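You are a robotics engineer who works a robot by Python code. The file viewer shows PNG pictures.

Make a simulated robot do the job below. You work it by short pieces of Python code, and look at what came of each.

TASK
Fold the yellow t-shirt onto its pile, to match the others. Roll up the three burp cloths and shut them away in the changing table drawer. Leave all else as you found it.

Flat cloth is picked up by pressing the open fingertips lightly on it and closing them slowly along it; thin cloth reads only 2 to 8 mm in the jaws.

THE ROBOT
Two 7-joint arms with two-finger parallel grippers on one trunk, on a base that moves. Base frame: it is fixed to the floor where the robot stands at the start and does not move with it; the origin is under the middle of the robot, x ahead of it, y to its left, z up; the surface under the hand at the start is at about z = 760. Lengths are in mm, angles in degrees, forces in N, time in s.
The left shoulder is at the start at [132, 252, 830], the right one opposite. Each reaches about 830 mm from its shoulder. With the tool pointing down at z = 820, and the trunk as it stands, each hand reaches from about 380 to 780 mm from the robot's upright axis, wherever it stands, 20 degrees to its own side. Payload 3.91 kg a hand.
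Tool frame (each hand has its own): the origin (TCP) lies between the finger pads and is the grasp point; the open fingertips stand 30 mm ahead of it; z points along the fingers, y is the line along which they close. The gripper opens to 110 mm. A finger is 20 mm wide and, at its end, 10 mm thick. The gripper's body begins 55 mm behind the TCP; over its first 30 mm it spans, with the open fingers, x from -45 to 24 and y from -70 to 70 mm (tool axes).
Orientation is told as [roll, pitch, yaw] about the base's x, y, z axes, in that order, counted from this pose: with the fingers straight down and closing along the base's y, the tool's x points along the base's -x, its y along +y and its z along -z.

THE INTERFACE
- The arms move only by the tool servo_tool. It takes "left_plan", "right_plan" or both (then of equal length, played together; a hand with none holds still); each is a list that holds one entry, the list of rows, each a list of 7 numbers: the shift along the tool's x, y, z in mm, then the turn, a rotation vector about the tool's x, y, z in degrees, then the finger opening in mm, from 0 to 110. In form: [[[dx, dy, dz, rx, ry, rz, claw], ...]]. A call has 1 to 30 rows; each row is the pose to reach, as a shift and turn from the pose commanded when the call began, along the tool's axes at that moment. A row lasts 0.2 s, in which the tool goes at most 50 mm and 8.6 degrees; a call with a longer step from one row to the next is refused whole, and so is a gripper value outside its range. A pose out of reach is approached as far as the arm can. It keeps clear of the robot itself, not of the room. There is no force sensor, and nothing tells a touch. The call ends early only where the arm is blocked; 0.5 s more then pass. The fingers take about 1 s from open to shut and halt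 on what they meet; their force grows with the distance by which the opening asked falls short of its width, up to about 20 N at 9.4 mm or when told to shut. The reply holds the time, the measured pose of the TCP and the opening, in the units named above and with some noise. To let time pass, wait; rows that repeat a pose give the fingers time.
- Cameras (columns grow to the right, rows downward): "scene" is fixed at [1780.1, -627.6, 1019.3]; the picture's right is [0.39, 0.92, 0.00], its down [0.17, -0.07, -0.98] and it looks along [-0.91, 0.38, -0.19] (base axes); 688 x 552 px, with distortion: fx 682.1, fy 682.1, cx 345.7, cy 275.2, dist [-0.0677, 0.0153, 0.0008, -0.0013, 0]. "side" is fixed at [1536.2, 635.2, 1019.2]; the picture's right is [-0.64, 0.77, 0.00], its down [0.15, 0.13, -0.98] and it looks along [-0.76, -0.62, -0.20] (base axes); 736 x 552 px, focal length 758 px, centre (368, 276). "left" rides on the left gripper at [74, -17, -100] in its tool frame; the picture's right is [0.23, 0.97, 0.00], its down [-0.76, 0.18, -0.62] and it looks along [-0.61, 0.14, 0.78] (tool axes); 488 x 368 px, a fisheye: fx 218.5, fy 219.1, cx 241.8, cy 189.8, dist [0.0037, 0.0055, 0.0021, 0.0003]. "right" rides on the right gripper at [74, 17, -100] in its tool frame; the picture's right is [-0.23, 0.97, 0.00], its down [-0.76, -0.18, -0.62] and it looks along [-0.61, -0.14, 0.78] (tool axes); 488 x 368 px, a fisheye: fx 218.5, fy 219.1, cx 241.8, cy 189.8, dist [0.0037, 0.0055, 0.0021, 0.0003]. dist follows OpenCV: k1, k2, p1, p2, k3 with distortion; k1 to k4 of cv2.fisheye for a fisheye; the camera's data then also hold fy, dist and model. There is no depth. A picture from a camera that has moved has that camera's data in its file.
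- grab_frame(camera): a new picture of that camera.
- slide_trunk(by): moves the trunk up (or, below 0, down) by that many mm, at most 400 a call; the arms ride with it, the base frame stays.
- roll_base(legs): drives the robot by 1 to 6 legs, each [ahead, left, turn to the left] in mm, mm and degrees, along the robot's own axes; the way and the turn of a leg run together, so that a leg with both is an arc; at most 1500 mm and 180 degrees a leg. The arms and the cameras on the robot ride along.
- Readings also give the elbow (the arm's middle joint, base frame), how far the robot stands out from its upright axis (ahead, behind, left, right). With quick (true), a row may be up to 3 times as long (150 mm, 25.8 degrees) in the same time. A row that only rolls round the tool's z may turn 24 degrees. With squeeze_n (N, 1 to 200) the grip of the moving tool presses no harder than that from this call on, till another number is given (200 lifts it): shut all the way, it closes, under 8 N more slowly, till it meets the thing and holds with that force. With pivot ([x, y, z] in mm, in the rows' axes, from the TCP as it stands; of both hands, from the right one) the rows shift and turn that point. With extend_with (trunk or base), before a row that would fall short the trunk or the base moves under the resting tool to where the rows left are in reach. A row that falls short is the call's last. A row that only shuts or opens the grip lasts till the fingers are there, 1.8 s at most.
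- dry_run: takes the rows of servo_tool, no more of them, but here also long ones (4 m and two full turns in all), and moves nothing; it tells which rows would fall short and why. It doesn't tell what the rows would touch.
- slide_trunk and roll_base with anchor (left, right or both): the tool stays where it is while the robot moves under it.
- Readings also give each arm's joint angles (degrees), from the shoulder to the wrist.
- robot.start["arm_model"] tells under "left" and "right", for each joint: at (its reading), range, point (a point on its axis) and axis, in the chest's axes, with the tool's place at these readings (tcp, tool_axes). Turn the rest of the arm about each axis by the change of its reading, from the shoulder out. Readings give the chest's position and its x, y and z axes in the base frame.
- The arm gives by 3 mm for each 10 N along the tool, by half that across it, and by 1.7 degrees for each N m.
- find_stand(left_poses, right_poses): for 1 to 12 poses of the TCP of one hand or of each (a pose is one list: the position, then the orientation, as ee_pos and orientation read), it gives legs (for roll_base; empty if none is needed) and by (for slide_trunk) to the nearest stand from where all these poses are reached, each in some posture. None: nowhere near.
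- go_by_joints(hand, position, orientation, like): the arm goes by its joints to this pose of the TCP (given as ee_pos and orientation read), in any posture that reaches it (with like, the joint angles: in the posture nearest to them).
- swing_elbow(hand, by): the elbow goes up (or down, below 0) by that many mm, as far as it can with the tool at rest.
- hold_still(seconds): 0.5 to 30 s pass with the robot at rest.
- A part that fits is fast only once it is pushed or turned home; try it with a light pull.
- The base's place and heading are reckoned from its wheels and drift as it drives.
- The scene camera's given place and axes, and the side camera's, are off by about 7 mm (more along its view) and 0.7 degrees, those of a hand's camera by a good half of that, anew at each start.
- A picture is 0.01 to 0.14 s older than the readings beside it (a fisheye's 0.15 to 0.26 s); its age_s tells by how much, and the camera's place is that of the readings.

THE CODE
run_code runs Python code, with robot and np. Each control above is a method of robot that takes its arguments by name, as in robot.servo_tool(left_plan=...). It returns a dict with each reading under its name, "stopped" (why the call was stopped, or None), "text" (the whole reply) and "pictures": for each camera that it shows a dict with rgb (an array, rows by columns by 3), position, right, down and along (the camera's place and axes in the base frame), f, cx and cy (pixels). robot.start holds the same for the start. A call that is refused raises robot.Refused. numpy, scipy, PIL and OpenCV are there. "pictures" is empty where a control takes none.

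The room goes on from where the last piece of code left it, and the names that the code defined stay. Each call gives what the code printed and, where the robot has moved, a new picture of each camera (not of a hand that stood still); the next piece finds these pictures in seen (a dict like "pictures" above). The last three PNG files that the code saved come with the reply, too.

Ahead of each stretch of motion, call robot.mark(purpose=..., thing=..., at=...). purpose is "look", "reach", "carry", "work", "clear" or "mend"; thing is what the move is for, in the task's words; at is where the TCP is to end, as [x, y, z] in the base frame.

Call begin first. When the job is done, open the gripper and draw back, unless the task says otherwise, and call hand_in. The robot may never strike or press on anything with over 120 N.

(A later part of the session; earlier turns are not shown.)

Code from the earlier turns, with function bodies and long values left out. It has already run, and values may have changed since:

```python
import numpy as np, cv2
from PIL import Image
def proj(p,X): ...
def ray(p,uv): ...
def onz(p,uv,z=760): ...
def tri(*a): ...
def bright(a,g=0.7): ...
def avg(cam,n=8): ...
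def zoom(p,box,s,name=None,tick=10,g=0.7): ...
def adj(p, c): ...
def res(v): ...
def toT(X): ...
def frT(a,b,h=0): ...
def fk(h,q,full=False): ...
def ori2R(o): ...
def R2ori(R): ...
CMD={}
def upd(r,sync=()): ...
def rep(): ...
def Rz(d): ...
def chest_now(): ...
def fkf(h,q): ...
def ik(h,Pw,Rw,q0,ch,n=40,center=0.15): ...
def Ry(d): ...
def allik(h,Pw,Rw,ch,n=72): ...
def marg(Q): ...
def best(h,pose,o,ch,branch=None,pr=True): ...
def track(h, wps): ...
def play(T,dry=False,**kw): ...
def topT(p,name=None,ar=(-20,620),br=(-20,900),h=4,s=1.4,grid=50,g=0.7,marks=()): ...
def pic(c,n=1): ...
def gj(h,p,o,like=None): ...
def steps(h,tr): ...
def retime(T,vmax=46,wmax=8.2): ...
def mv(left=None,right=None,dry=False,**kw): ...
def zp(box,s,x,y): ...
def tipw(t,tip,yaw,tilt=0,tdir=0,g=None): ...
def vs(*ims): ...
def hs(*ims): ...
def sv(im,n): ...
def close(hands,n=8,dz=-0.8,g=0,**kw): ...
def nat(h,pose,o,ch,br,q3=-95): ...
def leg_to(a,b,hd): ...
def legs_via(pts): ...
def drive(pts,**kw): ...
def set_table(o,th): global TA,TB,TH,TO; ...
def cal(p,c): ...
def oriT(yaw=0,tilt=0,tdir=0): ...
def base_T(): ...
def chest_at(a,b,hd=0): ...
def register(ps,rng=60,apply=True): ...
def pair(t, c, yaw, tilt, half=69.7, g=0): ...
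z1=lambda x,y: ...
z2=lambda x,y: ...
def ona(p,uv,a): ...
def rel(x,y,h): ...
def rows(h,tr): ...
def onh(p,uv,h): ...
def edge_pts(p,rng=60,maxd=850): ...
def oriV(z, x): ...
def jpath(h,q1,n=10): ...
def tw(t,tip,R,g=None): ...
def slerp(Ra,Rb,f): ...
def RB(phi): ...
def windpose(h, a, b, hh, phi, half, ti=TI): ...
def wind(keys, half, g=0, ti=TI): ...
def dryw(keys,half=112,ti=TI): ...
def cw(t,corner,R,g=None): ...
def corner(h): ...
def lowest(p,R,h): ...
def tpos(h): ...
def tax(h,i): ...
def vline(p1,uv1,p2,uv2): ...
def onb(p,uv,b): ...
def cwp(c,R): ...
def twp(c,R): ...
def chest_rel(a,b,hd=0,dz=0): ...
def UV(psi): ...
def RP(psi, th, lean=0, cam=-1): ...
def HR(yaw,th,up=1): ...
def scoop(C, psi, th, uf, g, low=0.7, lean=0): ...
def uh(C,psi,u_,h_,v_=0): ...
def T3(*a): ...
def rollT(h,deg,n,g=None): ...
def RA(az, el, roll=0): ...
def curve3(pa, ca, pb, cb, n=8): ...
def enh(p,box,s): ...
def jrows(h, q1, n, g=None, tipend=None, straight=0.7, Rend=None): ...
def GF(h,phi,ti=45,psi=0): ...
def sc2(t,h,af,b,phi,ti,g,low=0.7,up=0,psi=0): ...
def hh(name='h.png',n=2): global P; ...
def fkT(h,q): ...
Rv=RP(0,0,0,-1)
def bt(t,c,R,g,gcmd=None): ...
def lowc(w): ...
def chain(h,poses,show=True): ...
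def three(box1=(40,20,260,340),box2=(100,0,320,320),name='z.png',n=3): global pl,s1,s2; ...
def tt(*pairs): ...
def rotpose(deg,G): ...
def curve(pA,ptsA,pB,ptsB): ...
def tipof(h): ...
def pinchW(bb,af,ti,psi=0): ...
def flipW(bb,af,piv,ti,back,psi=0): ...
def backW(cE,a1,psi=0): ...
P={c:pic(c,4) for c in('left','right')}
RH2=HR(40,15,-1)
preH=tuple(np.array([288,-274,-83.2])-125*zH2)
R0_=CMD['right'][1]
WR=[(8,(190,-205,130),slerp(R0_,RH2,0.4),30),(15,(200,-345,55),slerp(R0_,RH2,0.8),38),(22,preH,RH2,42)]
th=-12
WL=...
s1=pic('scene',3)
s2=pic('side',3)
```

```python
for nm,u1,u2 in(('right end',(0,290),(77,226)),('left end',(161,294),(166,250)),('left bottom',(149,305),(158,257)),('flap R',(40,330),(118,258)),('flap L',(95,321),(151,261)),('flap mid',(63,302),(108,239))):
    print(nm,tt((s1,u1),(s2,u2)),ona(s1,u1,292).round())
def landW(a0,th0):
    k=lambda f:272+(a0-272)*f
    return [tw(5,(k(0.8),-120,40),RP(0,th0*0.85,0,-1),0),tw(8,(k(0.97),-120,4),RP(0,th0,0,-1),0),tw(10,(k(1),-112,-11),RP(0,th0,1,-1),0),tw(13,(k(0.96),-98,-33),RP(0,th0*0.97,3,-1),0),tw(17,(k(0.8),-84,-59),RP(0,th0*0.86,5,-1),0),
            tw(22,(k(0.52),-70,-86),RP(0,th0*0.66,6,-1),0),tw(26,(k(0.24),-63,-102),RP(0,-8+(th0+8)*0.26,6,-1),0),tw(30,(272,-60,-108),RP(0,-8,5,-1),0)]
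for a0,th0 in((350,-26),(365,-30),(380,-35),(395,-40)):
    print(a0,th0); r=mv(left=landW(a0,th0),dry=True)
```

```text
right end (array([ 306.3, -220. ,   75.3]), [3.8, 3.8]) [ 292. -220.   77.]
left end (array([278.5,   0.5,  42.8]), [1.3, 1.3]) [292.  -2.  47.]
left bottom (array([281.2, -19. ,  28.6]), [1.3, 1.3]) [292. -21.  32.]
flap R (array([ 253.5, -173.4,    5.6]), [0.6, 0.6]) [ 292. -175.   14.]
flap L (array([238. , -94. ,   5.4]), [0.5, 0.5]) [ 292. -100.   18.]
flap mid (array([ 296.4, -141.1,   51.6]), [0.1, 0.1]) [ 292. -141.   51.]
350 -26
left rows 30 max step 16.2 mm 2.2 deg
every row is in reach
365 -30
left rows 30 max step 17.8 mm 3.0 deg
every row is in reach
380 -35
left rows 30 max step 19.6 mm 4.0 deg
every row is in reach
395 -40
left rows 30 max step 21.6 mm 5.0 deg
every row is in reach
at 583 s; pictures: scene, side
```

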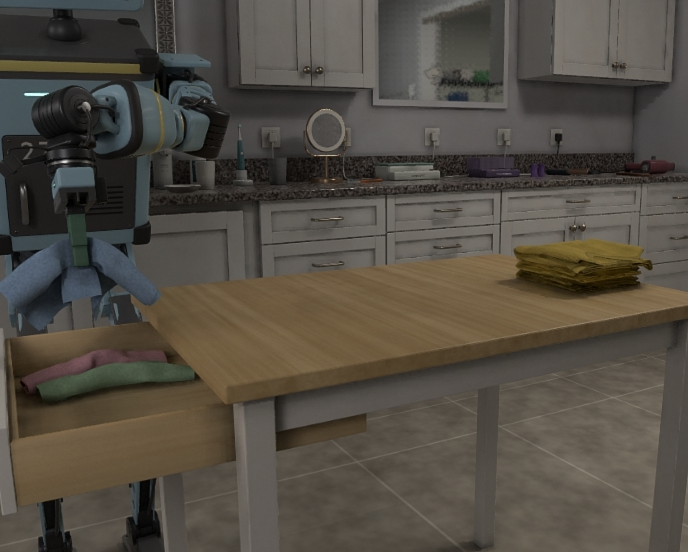

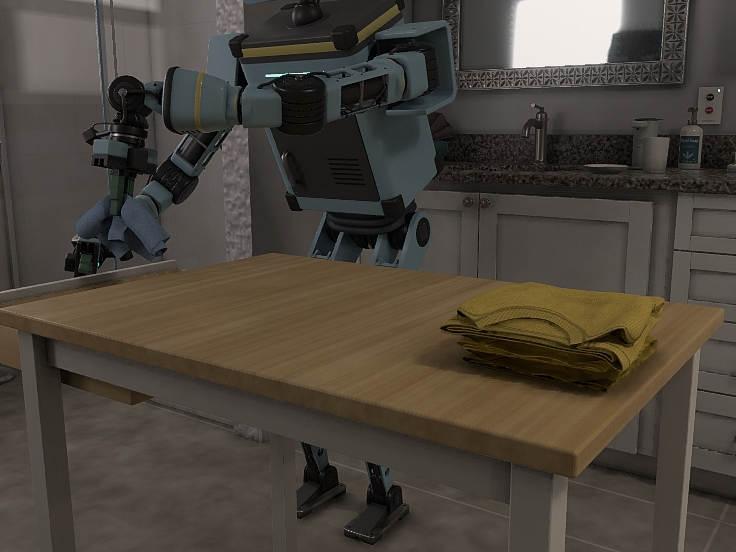

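```python
WL=landW(378,-33); WL=[tw(4,(326,-122,72),RP(0,-21,0,-1),0)]+[(w[0]+3,)+w[1:] for w in WL]
r=mv(left=WL,dry=True)
if 'every' in r['text']:
    robot.mark(purpose='carry',thing='blue burp cloth',at=frT(*WL[-1][1]).tolist())
    mv(left=WL); rep(); hh()
    s1=pic('scene',3); zoom(s1,(0,280,240,440),7,'z.png')
```

```text
left rows 33 max step 14.8 mm 2.4 deg
every row is in reach
left T [267.9 -62.8 -78.1] cmd [267.8 -62.6 -78.4] ori [-8.3, -4.8, 92.0] open 6.3 q [86, -8, -81, 36, 51, -71, 140] elb [ 20. 112. 213.]
right T [ 207.8 -364.6  -58.4] cmd [ 207.7 -366.5  -58.4] ori [78.3, -9.9, -37.7] open 42.0 q [36, 39, -26, 69, 141, -43, -31] elb [-192. -512.  118.]
t 590.9 stopped None base [159.2, -659.4, 1.0] chest [204.9, -658.2, 1147.2] trunk [-401.0, 114.0] out [639.0, 291.0, 314.0, 526.0]
at 591 s; pictures: scene, left, side, h.png, z.png
```

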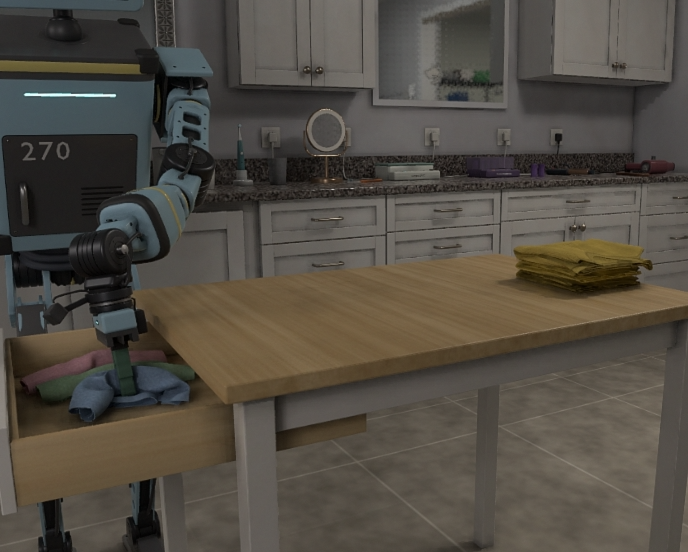

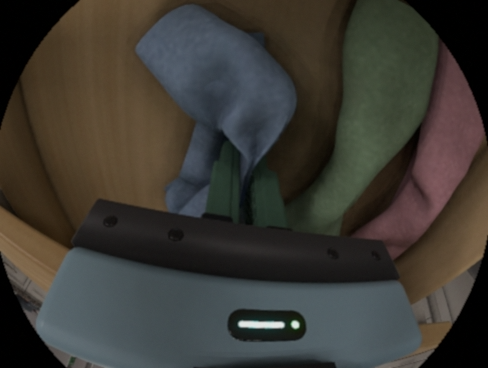

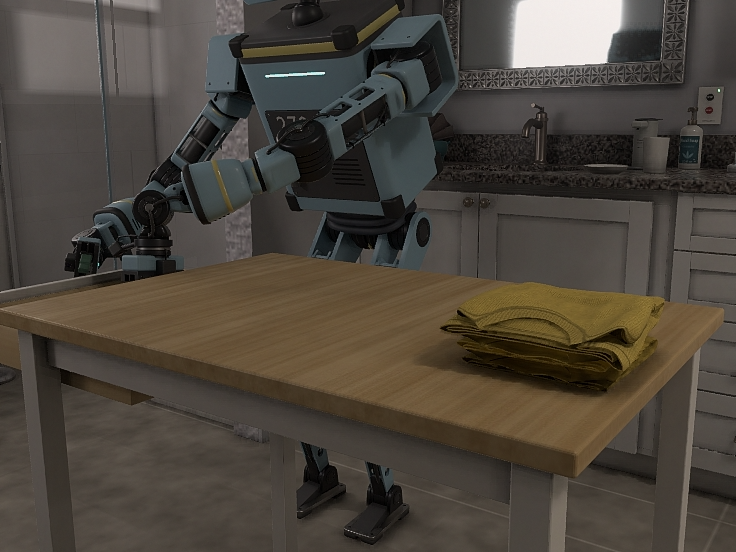

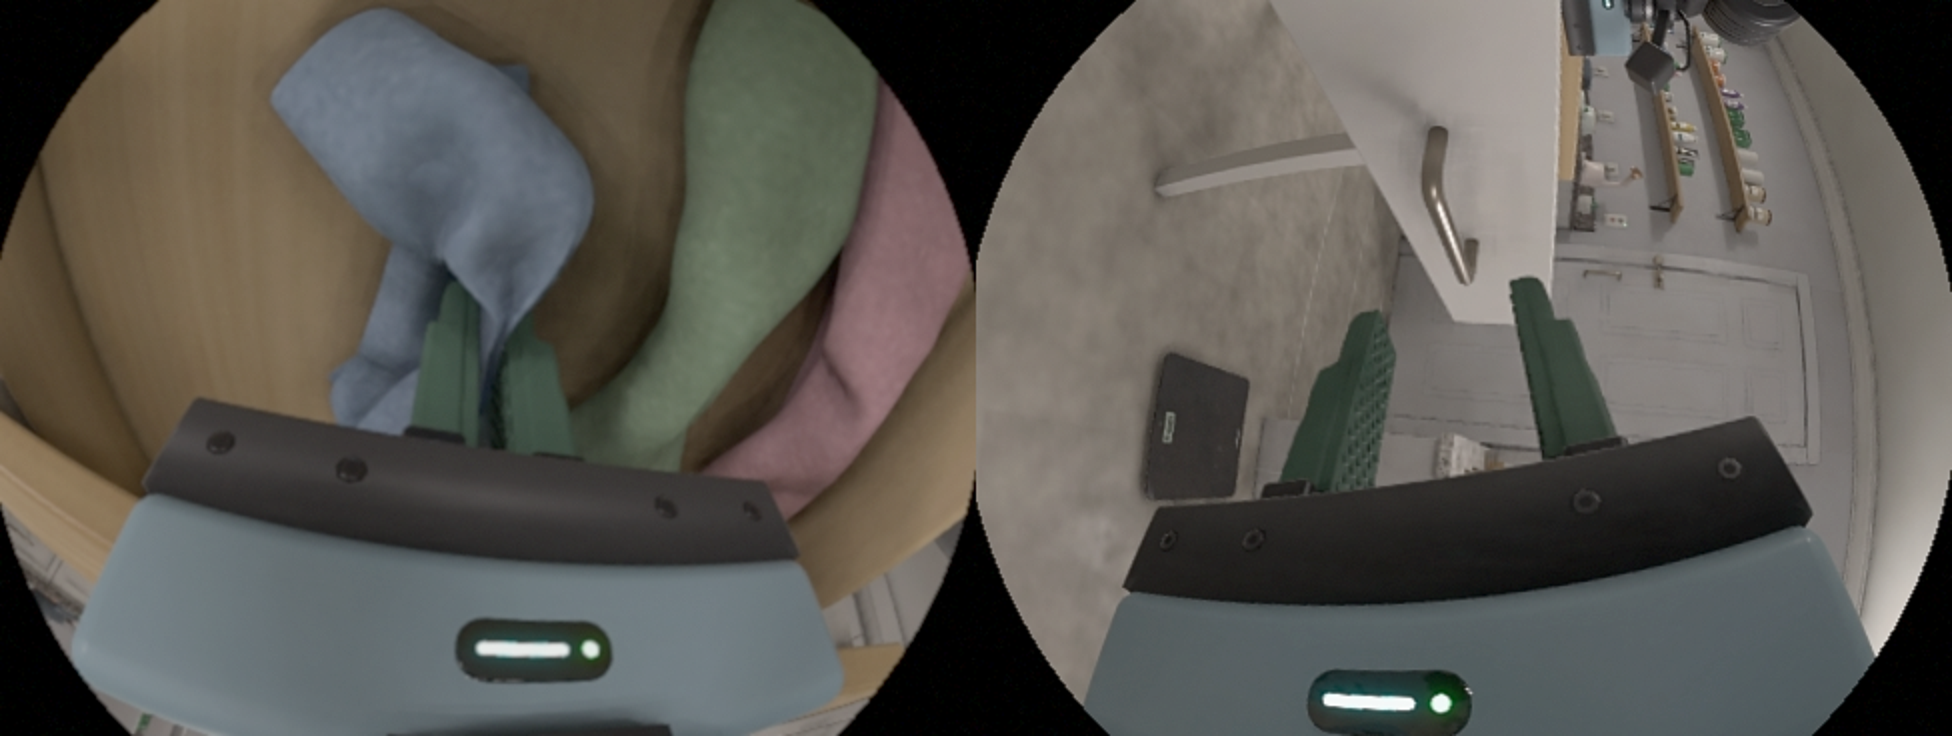

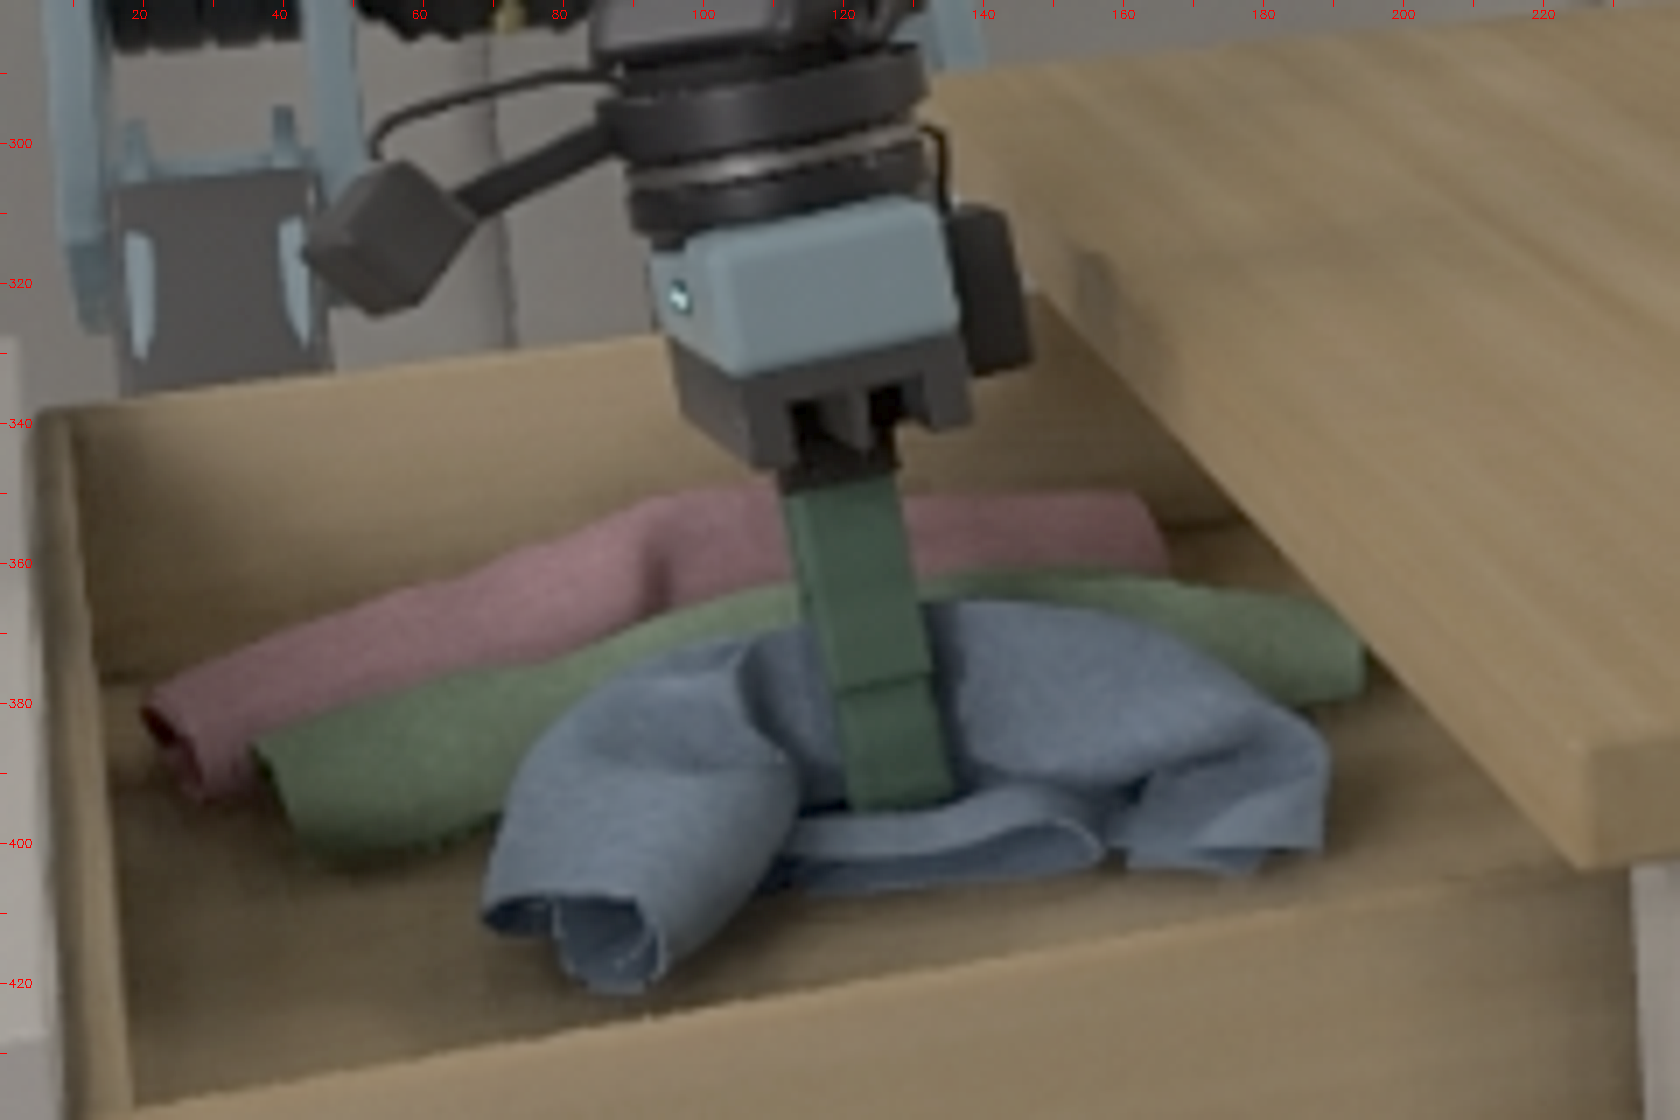

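```python
Image.fromarray(np.hstack([topT(P['left'],ar=(150,420),br=(-220,100),s=3,h=-102,grid=25),topT(s1,ar=(150,420),br=(-220,100),s=3,h=-112,grid=25)])).save('t.png')
for nm,uv,h_ in(('R end bottom',(87,421),-115),('R end side',(69,410),-108),('L end a',(177,404),-115),('L end b',(188,401),-112),('L end c',(160,403),-115),('pleat',(135,406),-115),('pleat fold',(156,402),-112)):
    print(nm,toT(onh(s1,uv,h_)) if np.abs(onh(s1,uv,h_)).max()>520 else np.round(onh(s1,uv,h_)))
```

```text
R end bottom [ 335. -127. -115.]
R end side [ 298. -147. -108.]
L end a [ 331.    2. -115.]
L end b [ 334.   18. -112.]
L end c [ 314.  -19. -115.]
pleat [ 309.  -55. -115.]
pleat fold [ 315.  -25. -112.]
at 591 s; pictures: t.png
```

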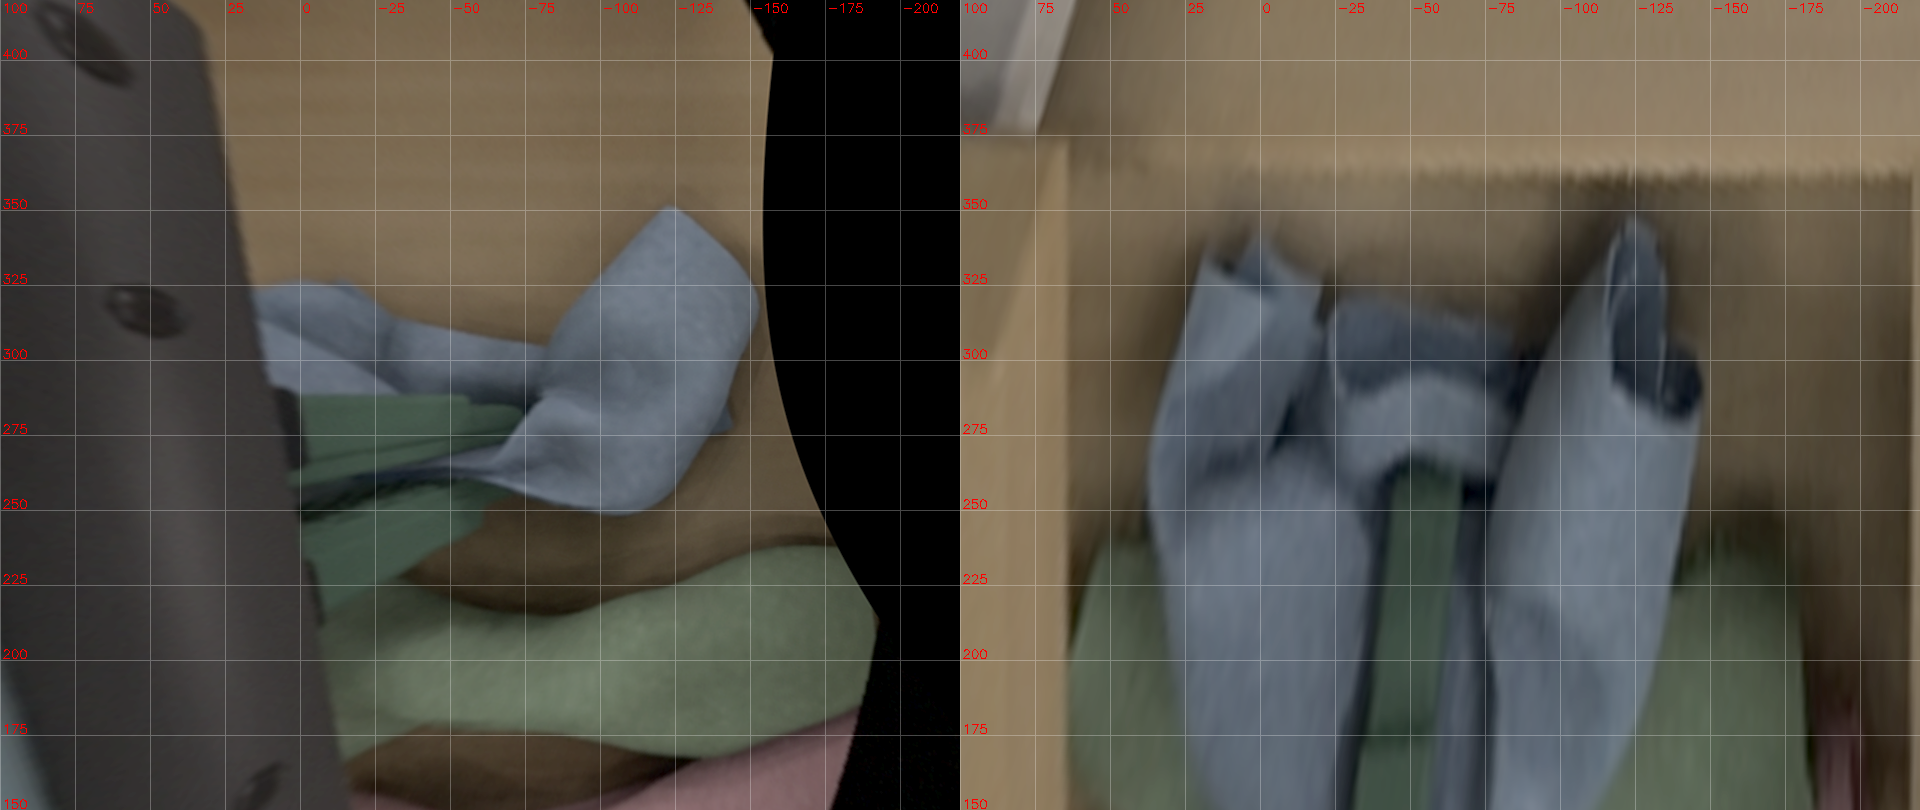

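```python
WL=[tw(4,(277,-82,-104),RP(3,-10,4,-1),0),tw(10,(300,-108,-105),RP(6,-17,0,-1),0)]
r=mv(left=WL,dry=True)
if 'every' in r['text']:
    robot.mark(purpose='mend',thing='blue burp cloth',at=frT(*WL[-1][1]).tolist())
    mv(left=WL); rep(); P['left']=pic('left',2)
    s1=pic('scene',3); zoom(s1,(0,280,240,440),7,'z.png')
    Image.fromarray(np.hstack([topT(P['left'],ar=(150,420),br=(-220,100),s=3,h=-102,grid=25),topT(s1,ar=(150,420),br=(-220,100),s=3,h=-112,grid=25)])).save('t.png')
```

```text
left rows 10 max step 6.5 mm 1.6 deg
every row is in reach
left T [ 290.1 -106.9  -74.6] cmd [ 291.3 -108.9  -76.3] ori [-16.2, -0.2, 96.8] open 6.2 q [86, -18, -80, 21, 46, -60, 144] elb [  6.  58. 225.]
right T [ 207.8 -364.7  -58.4] cmd [ 207.7 -366.5  -58.4] ori [78.3, -9.9, -37.7] open 42.0 q [36, 39, -26, 69, 141, -43, -31] elb [-192. -512.  118.]
t 593.3 stopped None base [159.2, -659.4, 1.0] chest [204.8, -658.4, 1147.2] trunk [-401.0, 114.0] out [653.0, 291.0, 321.0, 526.0]
at 593 s; pictures: scene, left, side, z.png, t.png
```

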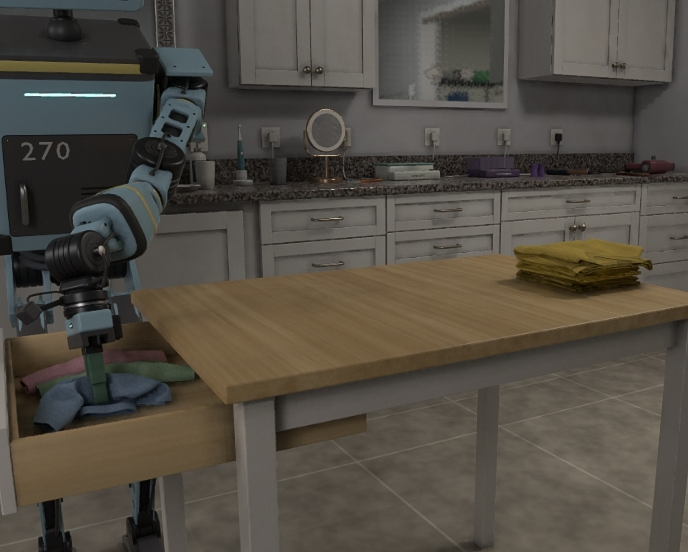

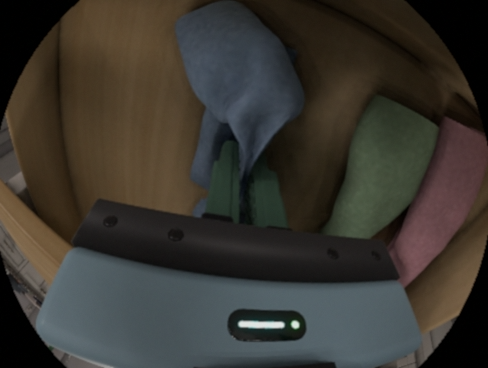

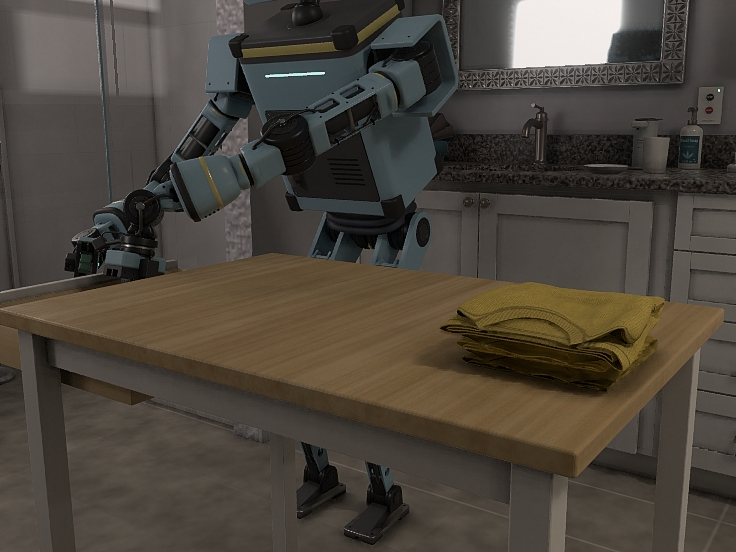

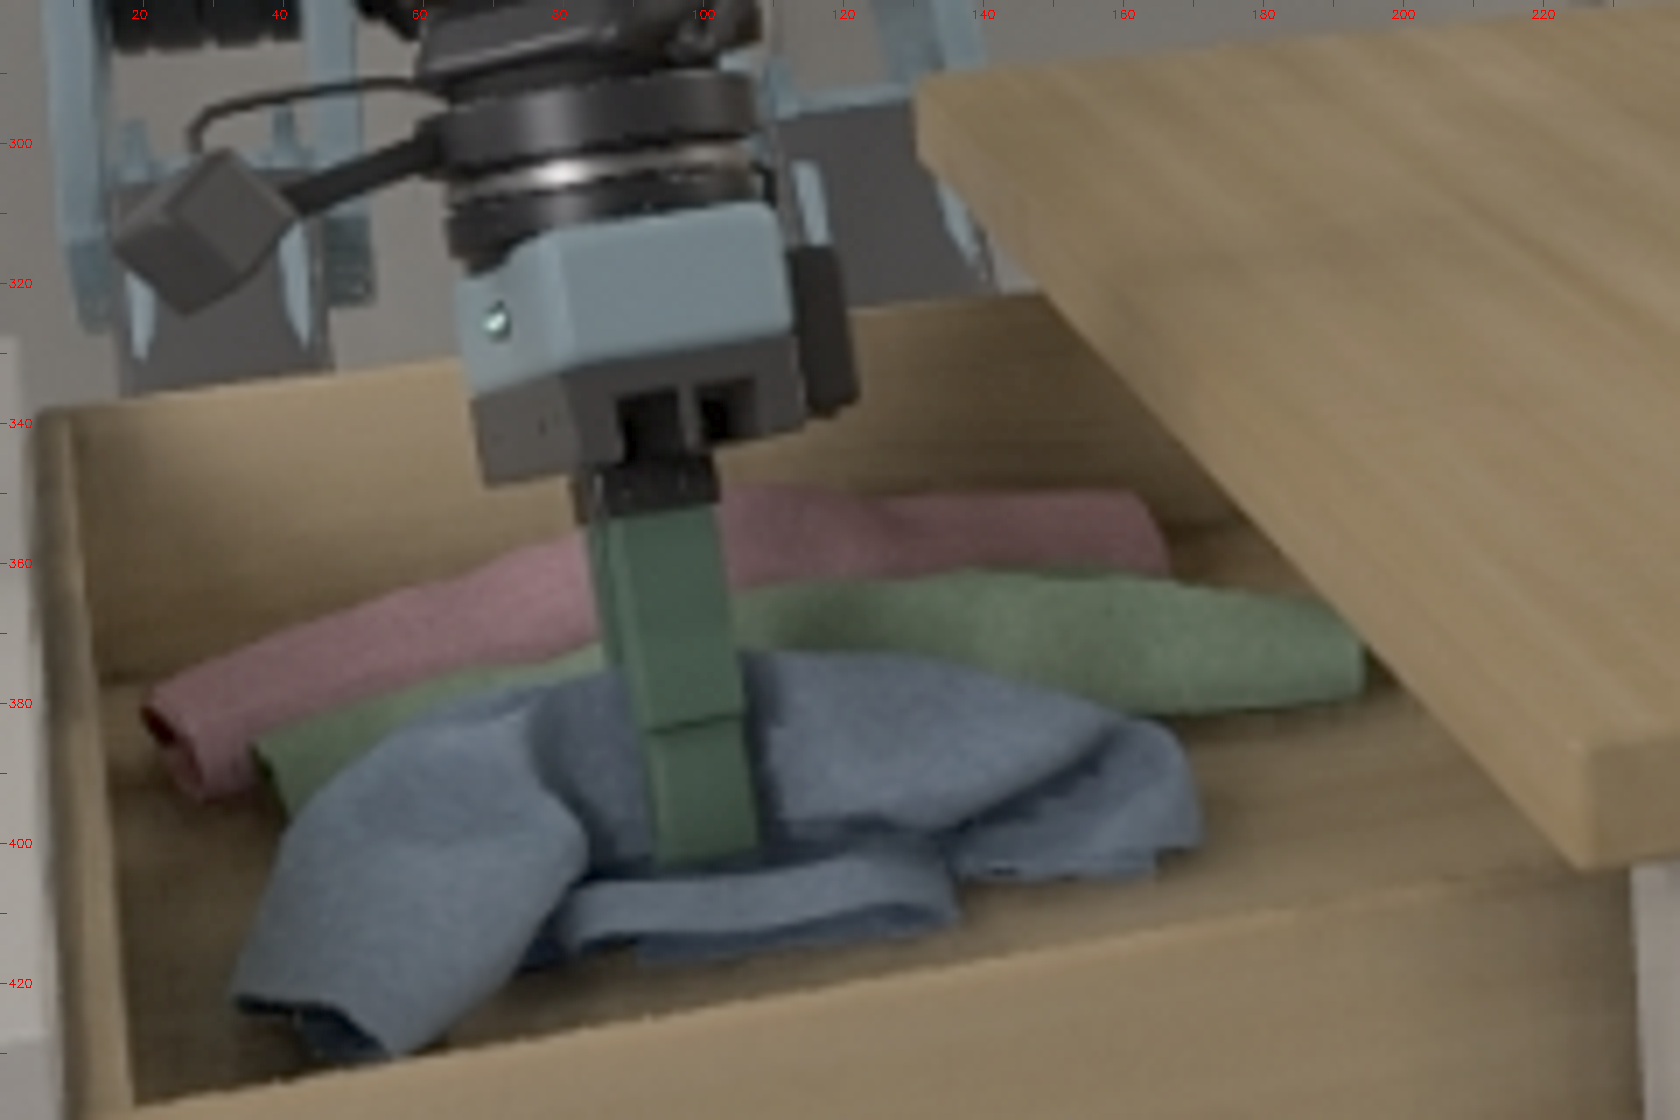

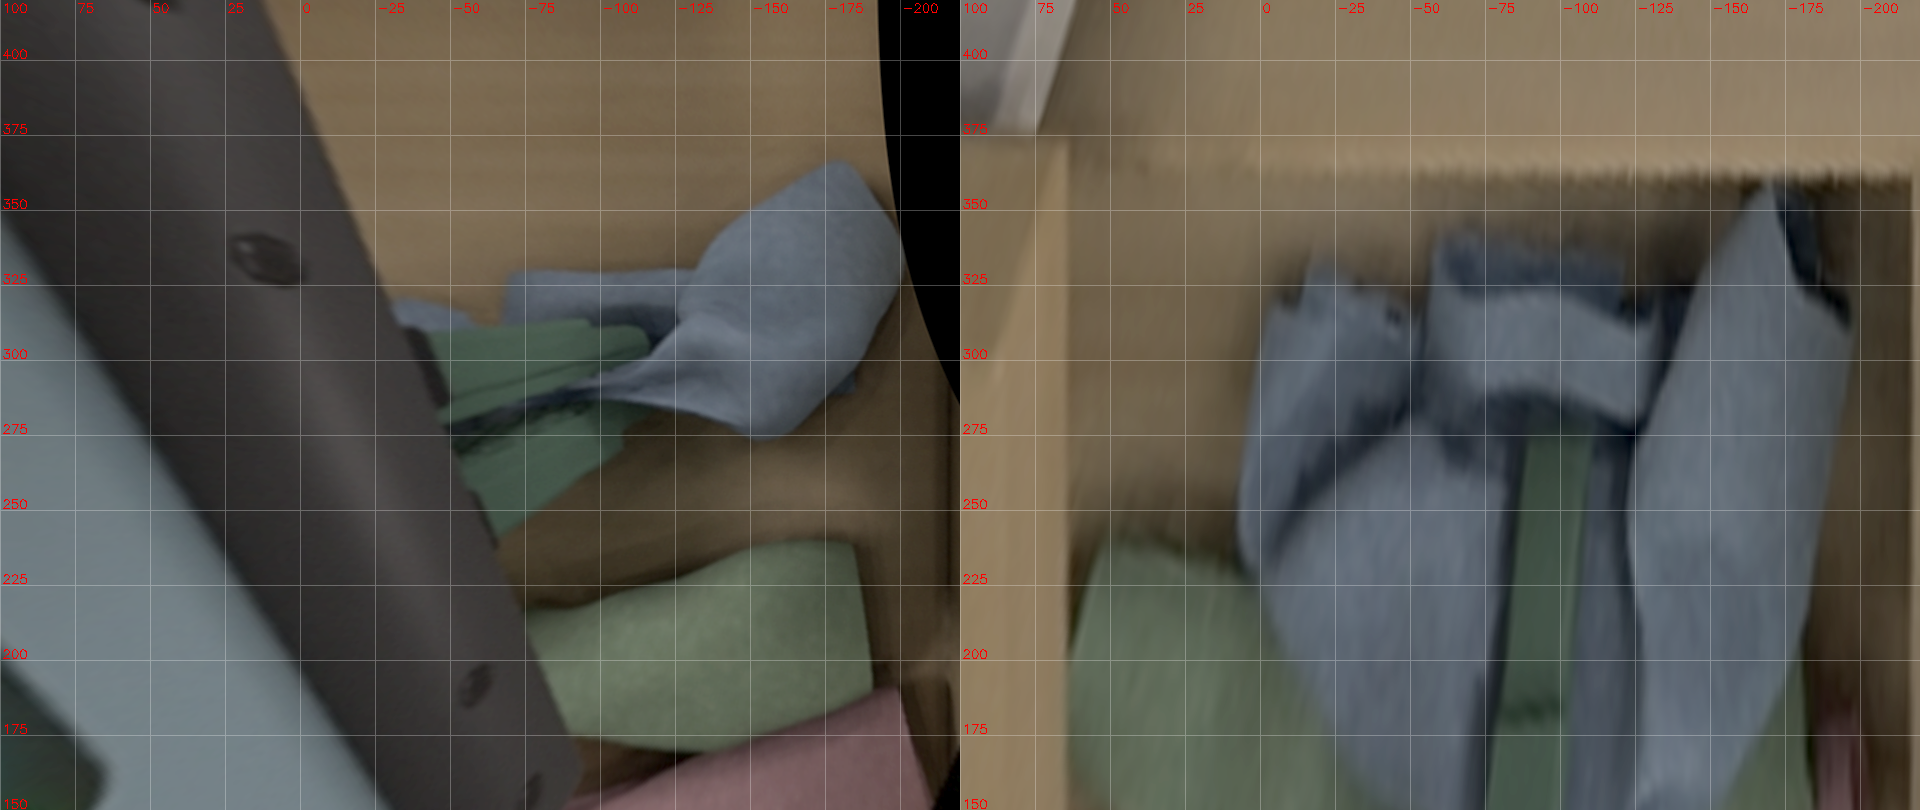

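```python
WL=[tw(3,(299,-113,-72),RP(4,-16,0,-1),0),tw(6,(297,-121,-30),RP(2,-15,0,-1),0),tw(9,(292,-126,20),RP(0,-13,0,-1),0),tw(13,(276,-112,92),RP(0,-9,0,-1),0),tw(18,(220,0,135),RP(0,-3,3,-1),0),tw(24,(168,118,118),RP(0,0,10,-1),0)]
r=mv(left=WL,dry=True)
if 'every' in r['text']:
    robot.mark(purpose='mend',thing='blue burp cloth',at=frT(*WL[-1][1]).tolist())
    mv(left=WL); rep(); P['left']=pic('left',2)
    s1=pic('scene',3); s2=pic('side',3)
    Image.fromarray(np.hstack([zoom(s1,(110,170,320,340),4),zoom(s2,(160,140,370,310),4)])).save('z.png')
```

```text
left rows 24 max step 30.7 mm 1.5 deg
every row is in reach
left T [169.1 115.1 151.7] cmd [168.  112.8 147.5] ori [0.8, -10.2, 90.8] open 6.2 q [104, 35, -81, 103, 77, -104, 156] elb [ 25. 353. 319.]
right T [ 207.9 -364.5  -58.4] cmd [ 207.7 -366.5  -58.4] ori [78.3, -9.9, -37.7] open 42.0 q [36, 39, -26, 69, 141, -43, -31] elb [-193. -515.  120.]
t 598.4 stopped None base [159.2, -659.4, 1.0] chest [205.6, -658.0, 1146.6] trunk [-401.0, 114.0] out [559.0, 290.0, 485.0, 525.0]
at 600 s; pictures: scene, left, side, z.png
```

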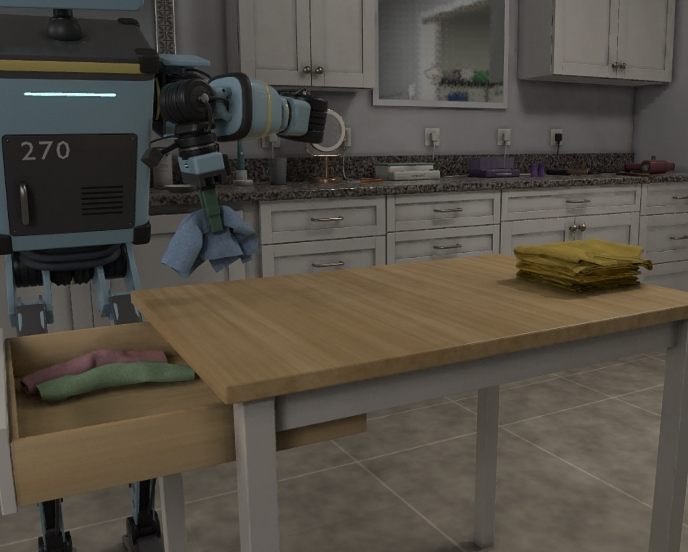

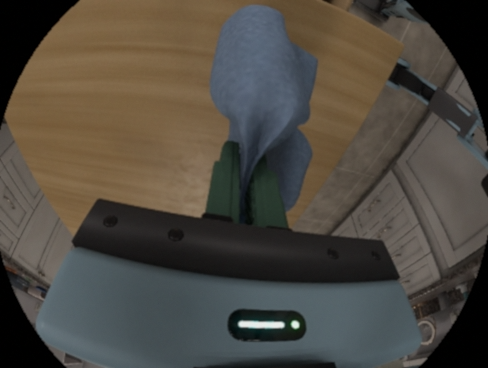

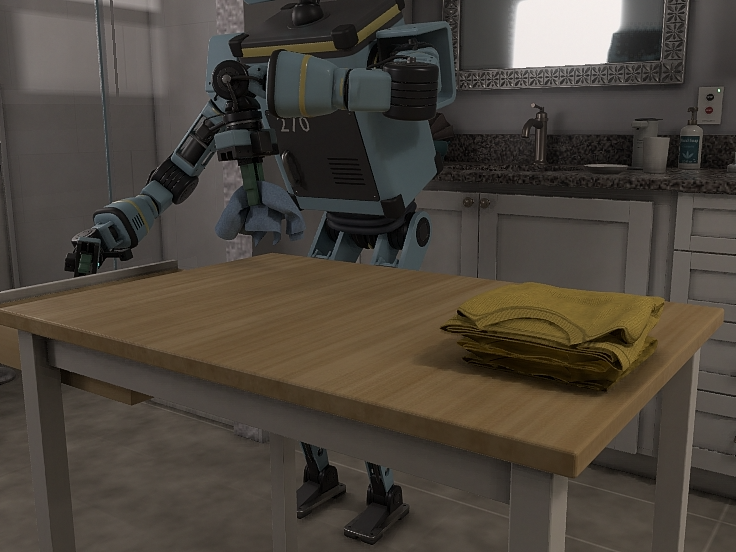

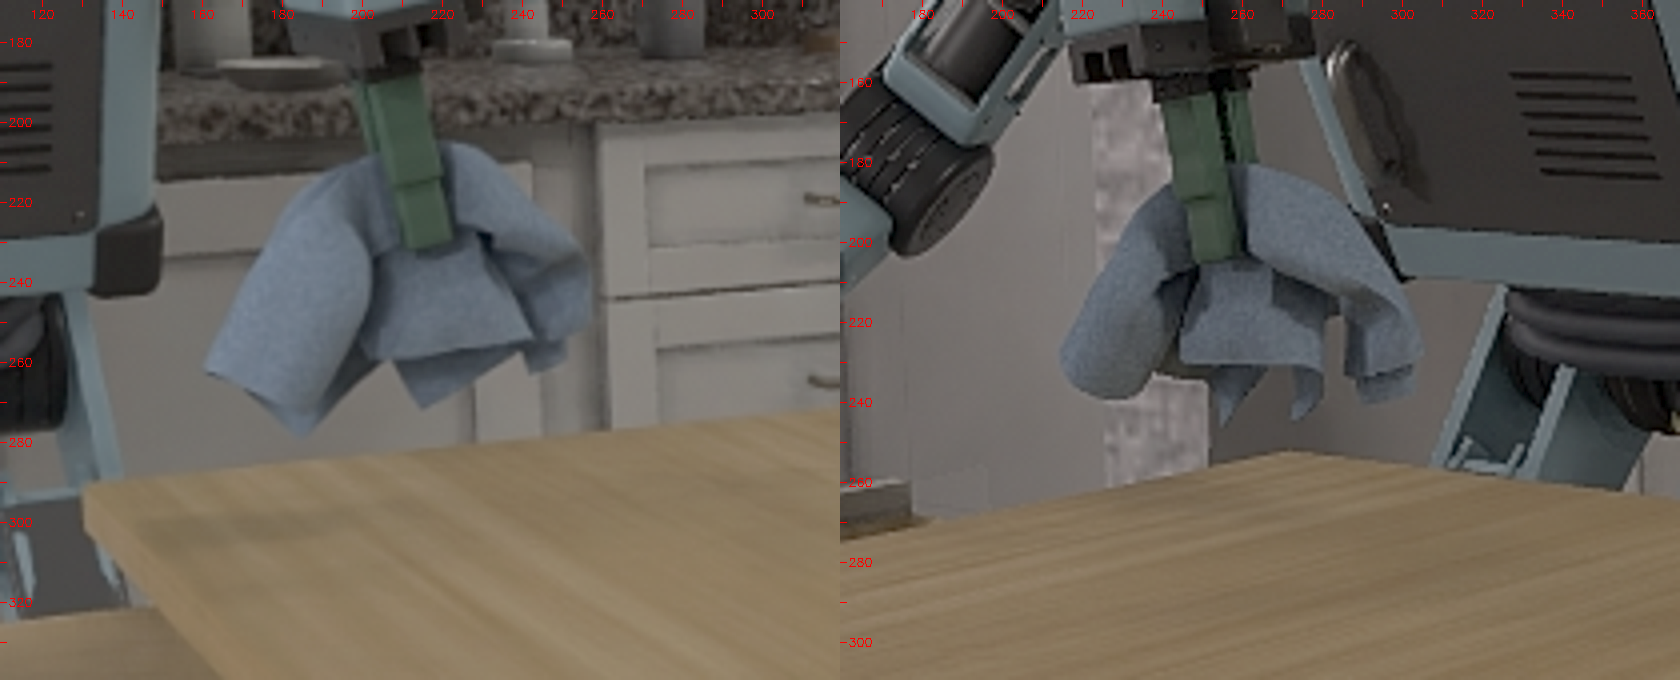

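```python
RRh=GF('right',0,48); R0_=CMD['right'][1]
WR=[(7,(200,-350,50),slerp(R0_,RRh,0.2),44),(14,(185,-230,135),slerp(R0_,RRh,0.6),50),(22,(160,-105,140),RRh,60)]
WL=[tw(6,(186,138,92),RP(0,-8,2,-1),0),tw(11,(172,142,58),RP(0,-4,0,-1),0),tw(17,(138,143,26),RP(0,4,0,-1),0),tw(22,(108,143,8),RP(0,10,0,-1),0)]
r=mv(left=WL,right=WR,dry=True)
T=track('right',WR); chain('right',[(toT(p),R) for p,R,g in T[1::2]]+[(cw(0,c,GF('right',ph,50))[1],GF('right',ph,50)) for c,ph in(((120,40,60),-5),((100,84,8),-20),((120,84,50),5),((180,84,16),22))])
if 'every' in r['text']:
    robot.mark(purpose='mend',thing='blue burp cloth',at=frT(*WL[-1][1]).tolist())
    mv(left=WL,right=WR); rep(); hh()
    s1=pic('scene',3); s2=pic('side',3)
    Image.fromarray(np.hstack([zoom(s1,(120,230,310,340),5),zoom(s2,(180,210,370,320),5)])).save('z.png')
```

```text
left rows 22 max step 8.0 mm 2.1 deg
right rows 22 max step 25.2 mm 5.8 deg
every row is in reach
every row is in reach
left T [113.6 146.3  42.8] cmd [113.2 143.   37.5] ori [10.5, -0.3, 90.8] open 6.2 q [90, 44, -82, 105, 78, -90, 150] elb [-25. 397. 265.]
right T [ 159.1 -103.6  140.7] cmd [ 160. -105.  140.] ori [0.2, 47.9, -88.8] open 60.3 q [100, 40, -88, 105, 103, -43, 142] elb [   3. -508.  303.]
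t 605.0 stopped None base [159.2, -659.4, 1.0] chest [205.7, -658.1, 1146.1] trunk [-401.0, 114.0] out [539.0, 291.0, 531.0, 509.0]
at 605 s; pictures: scene, right, left, side, h.png, z.png
```

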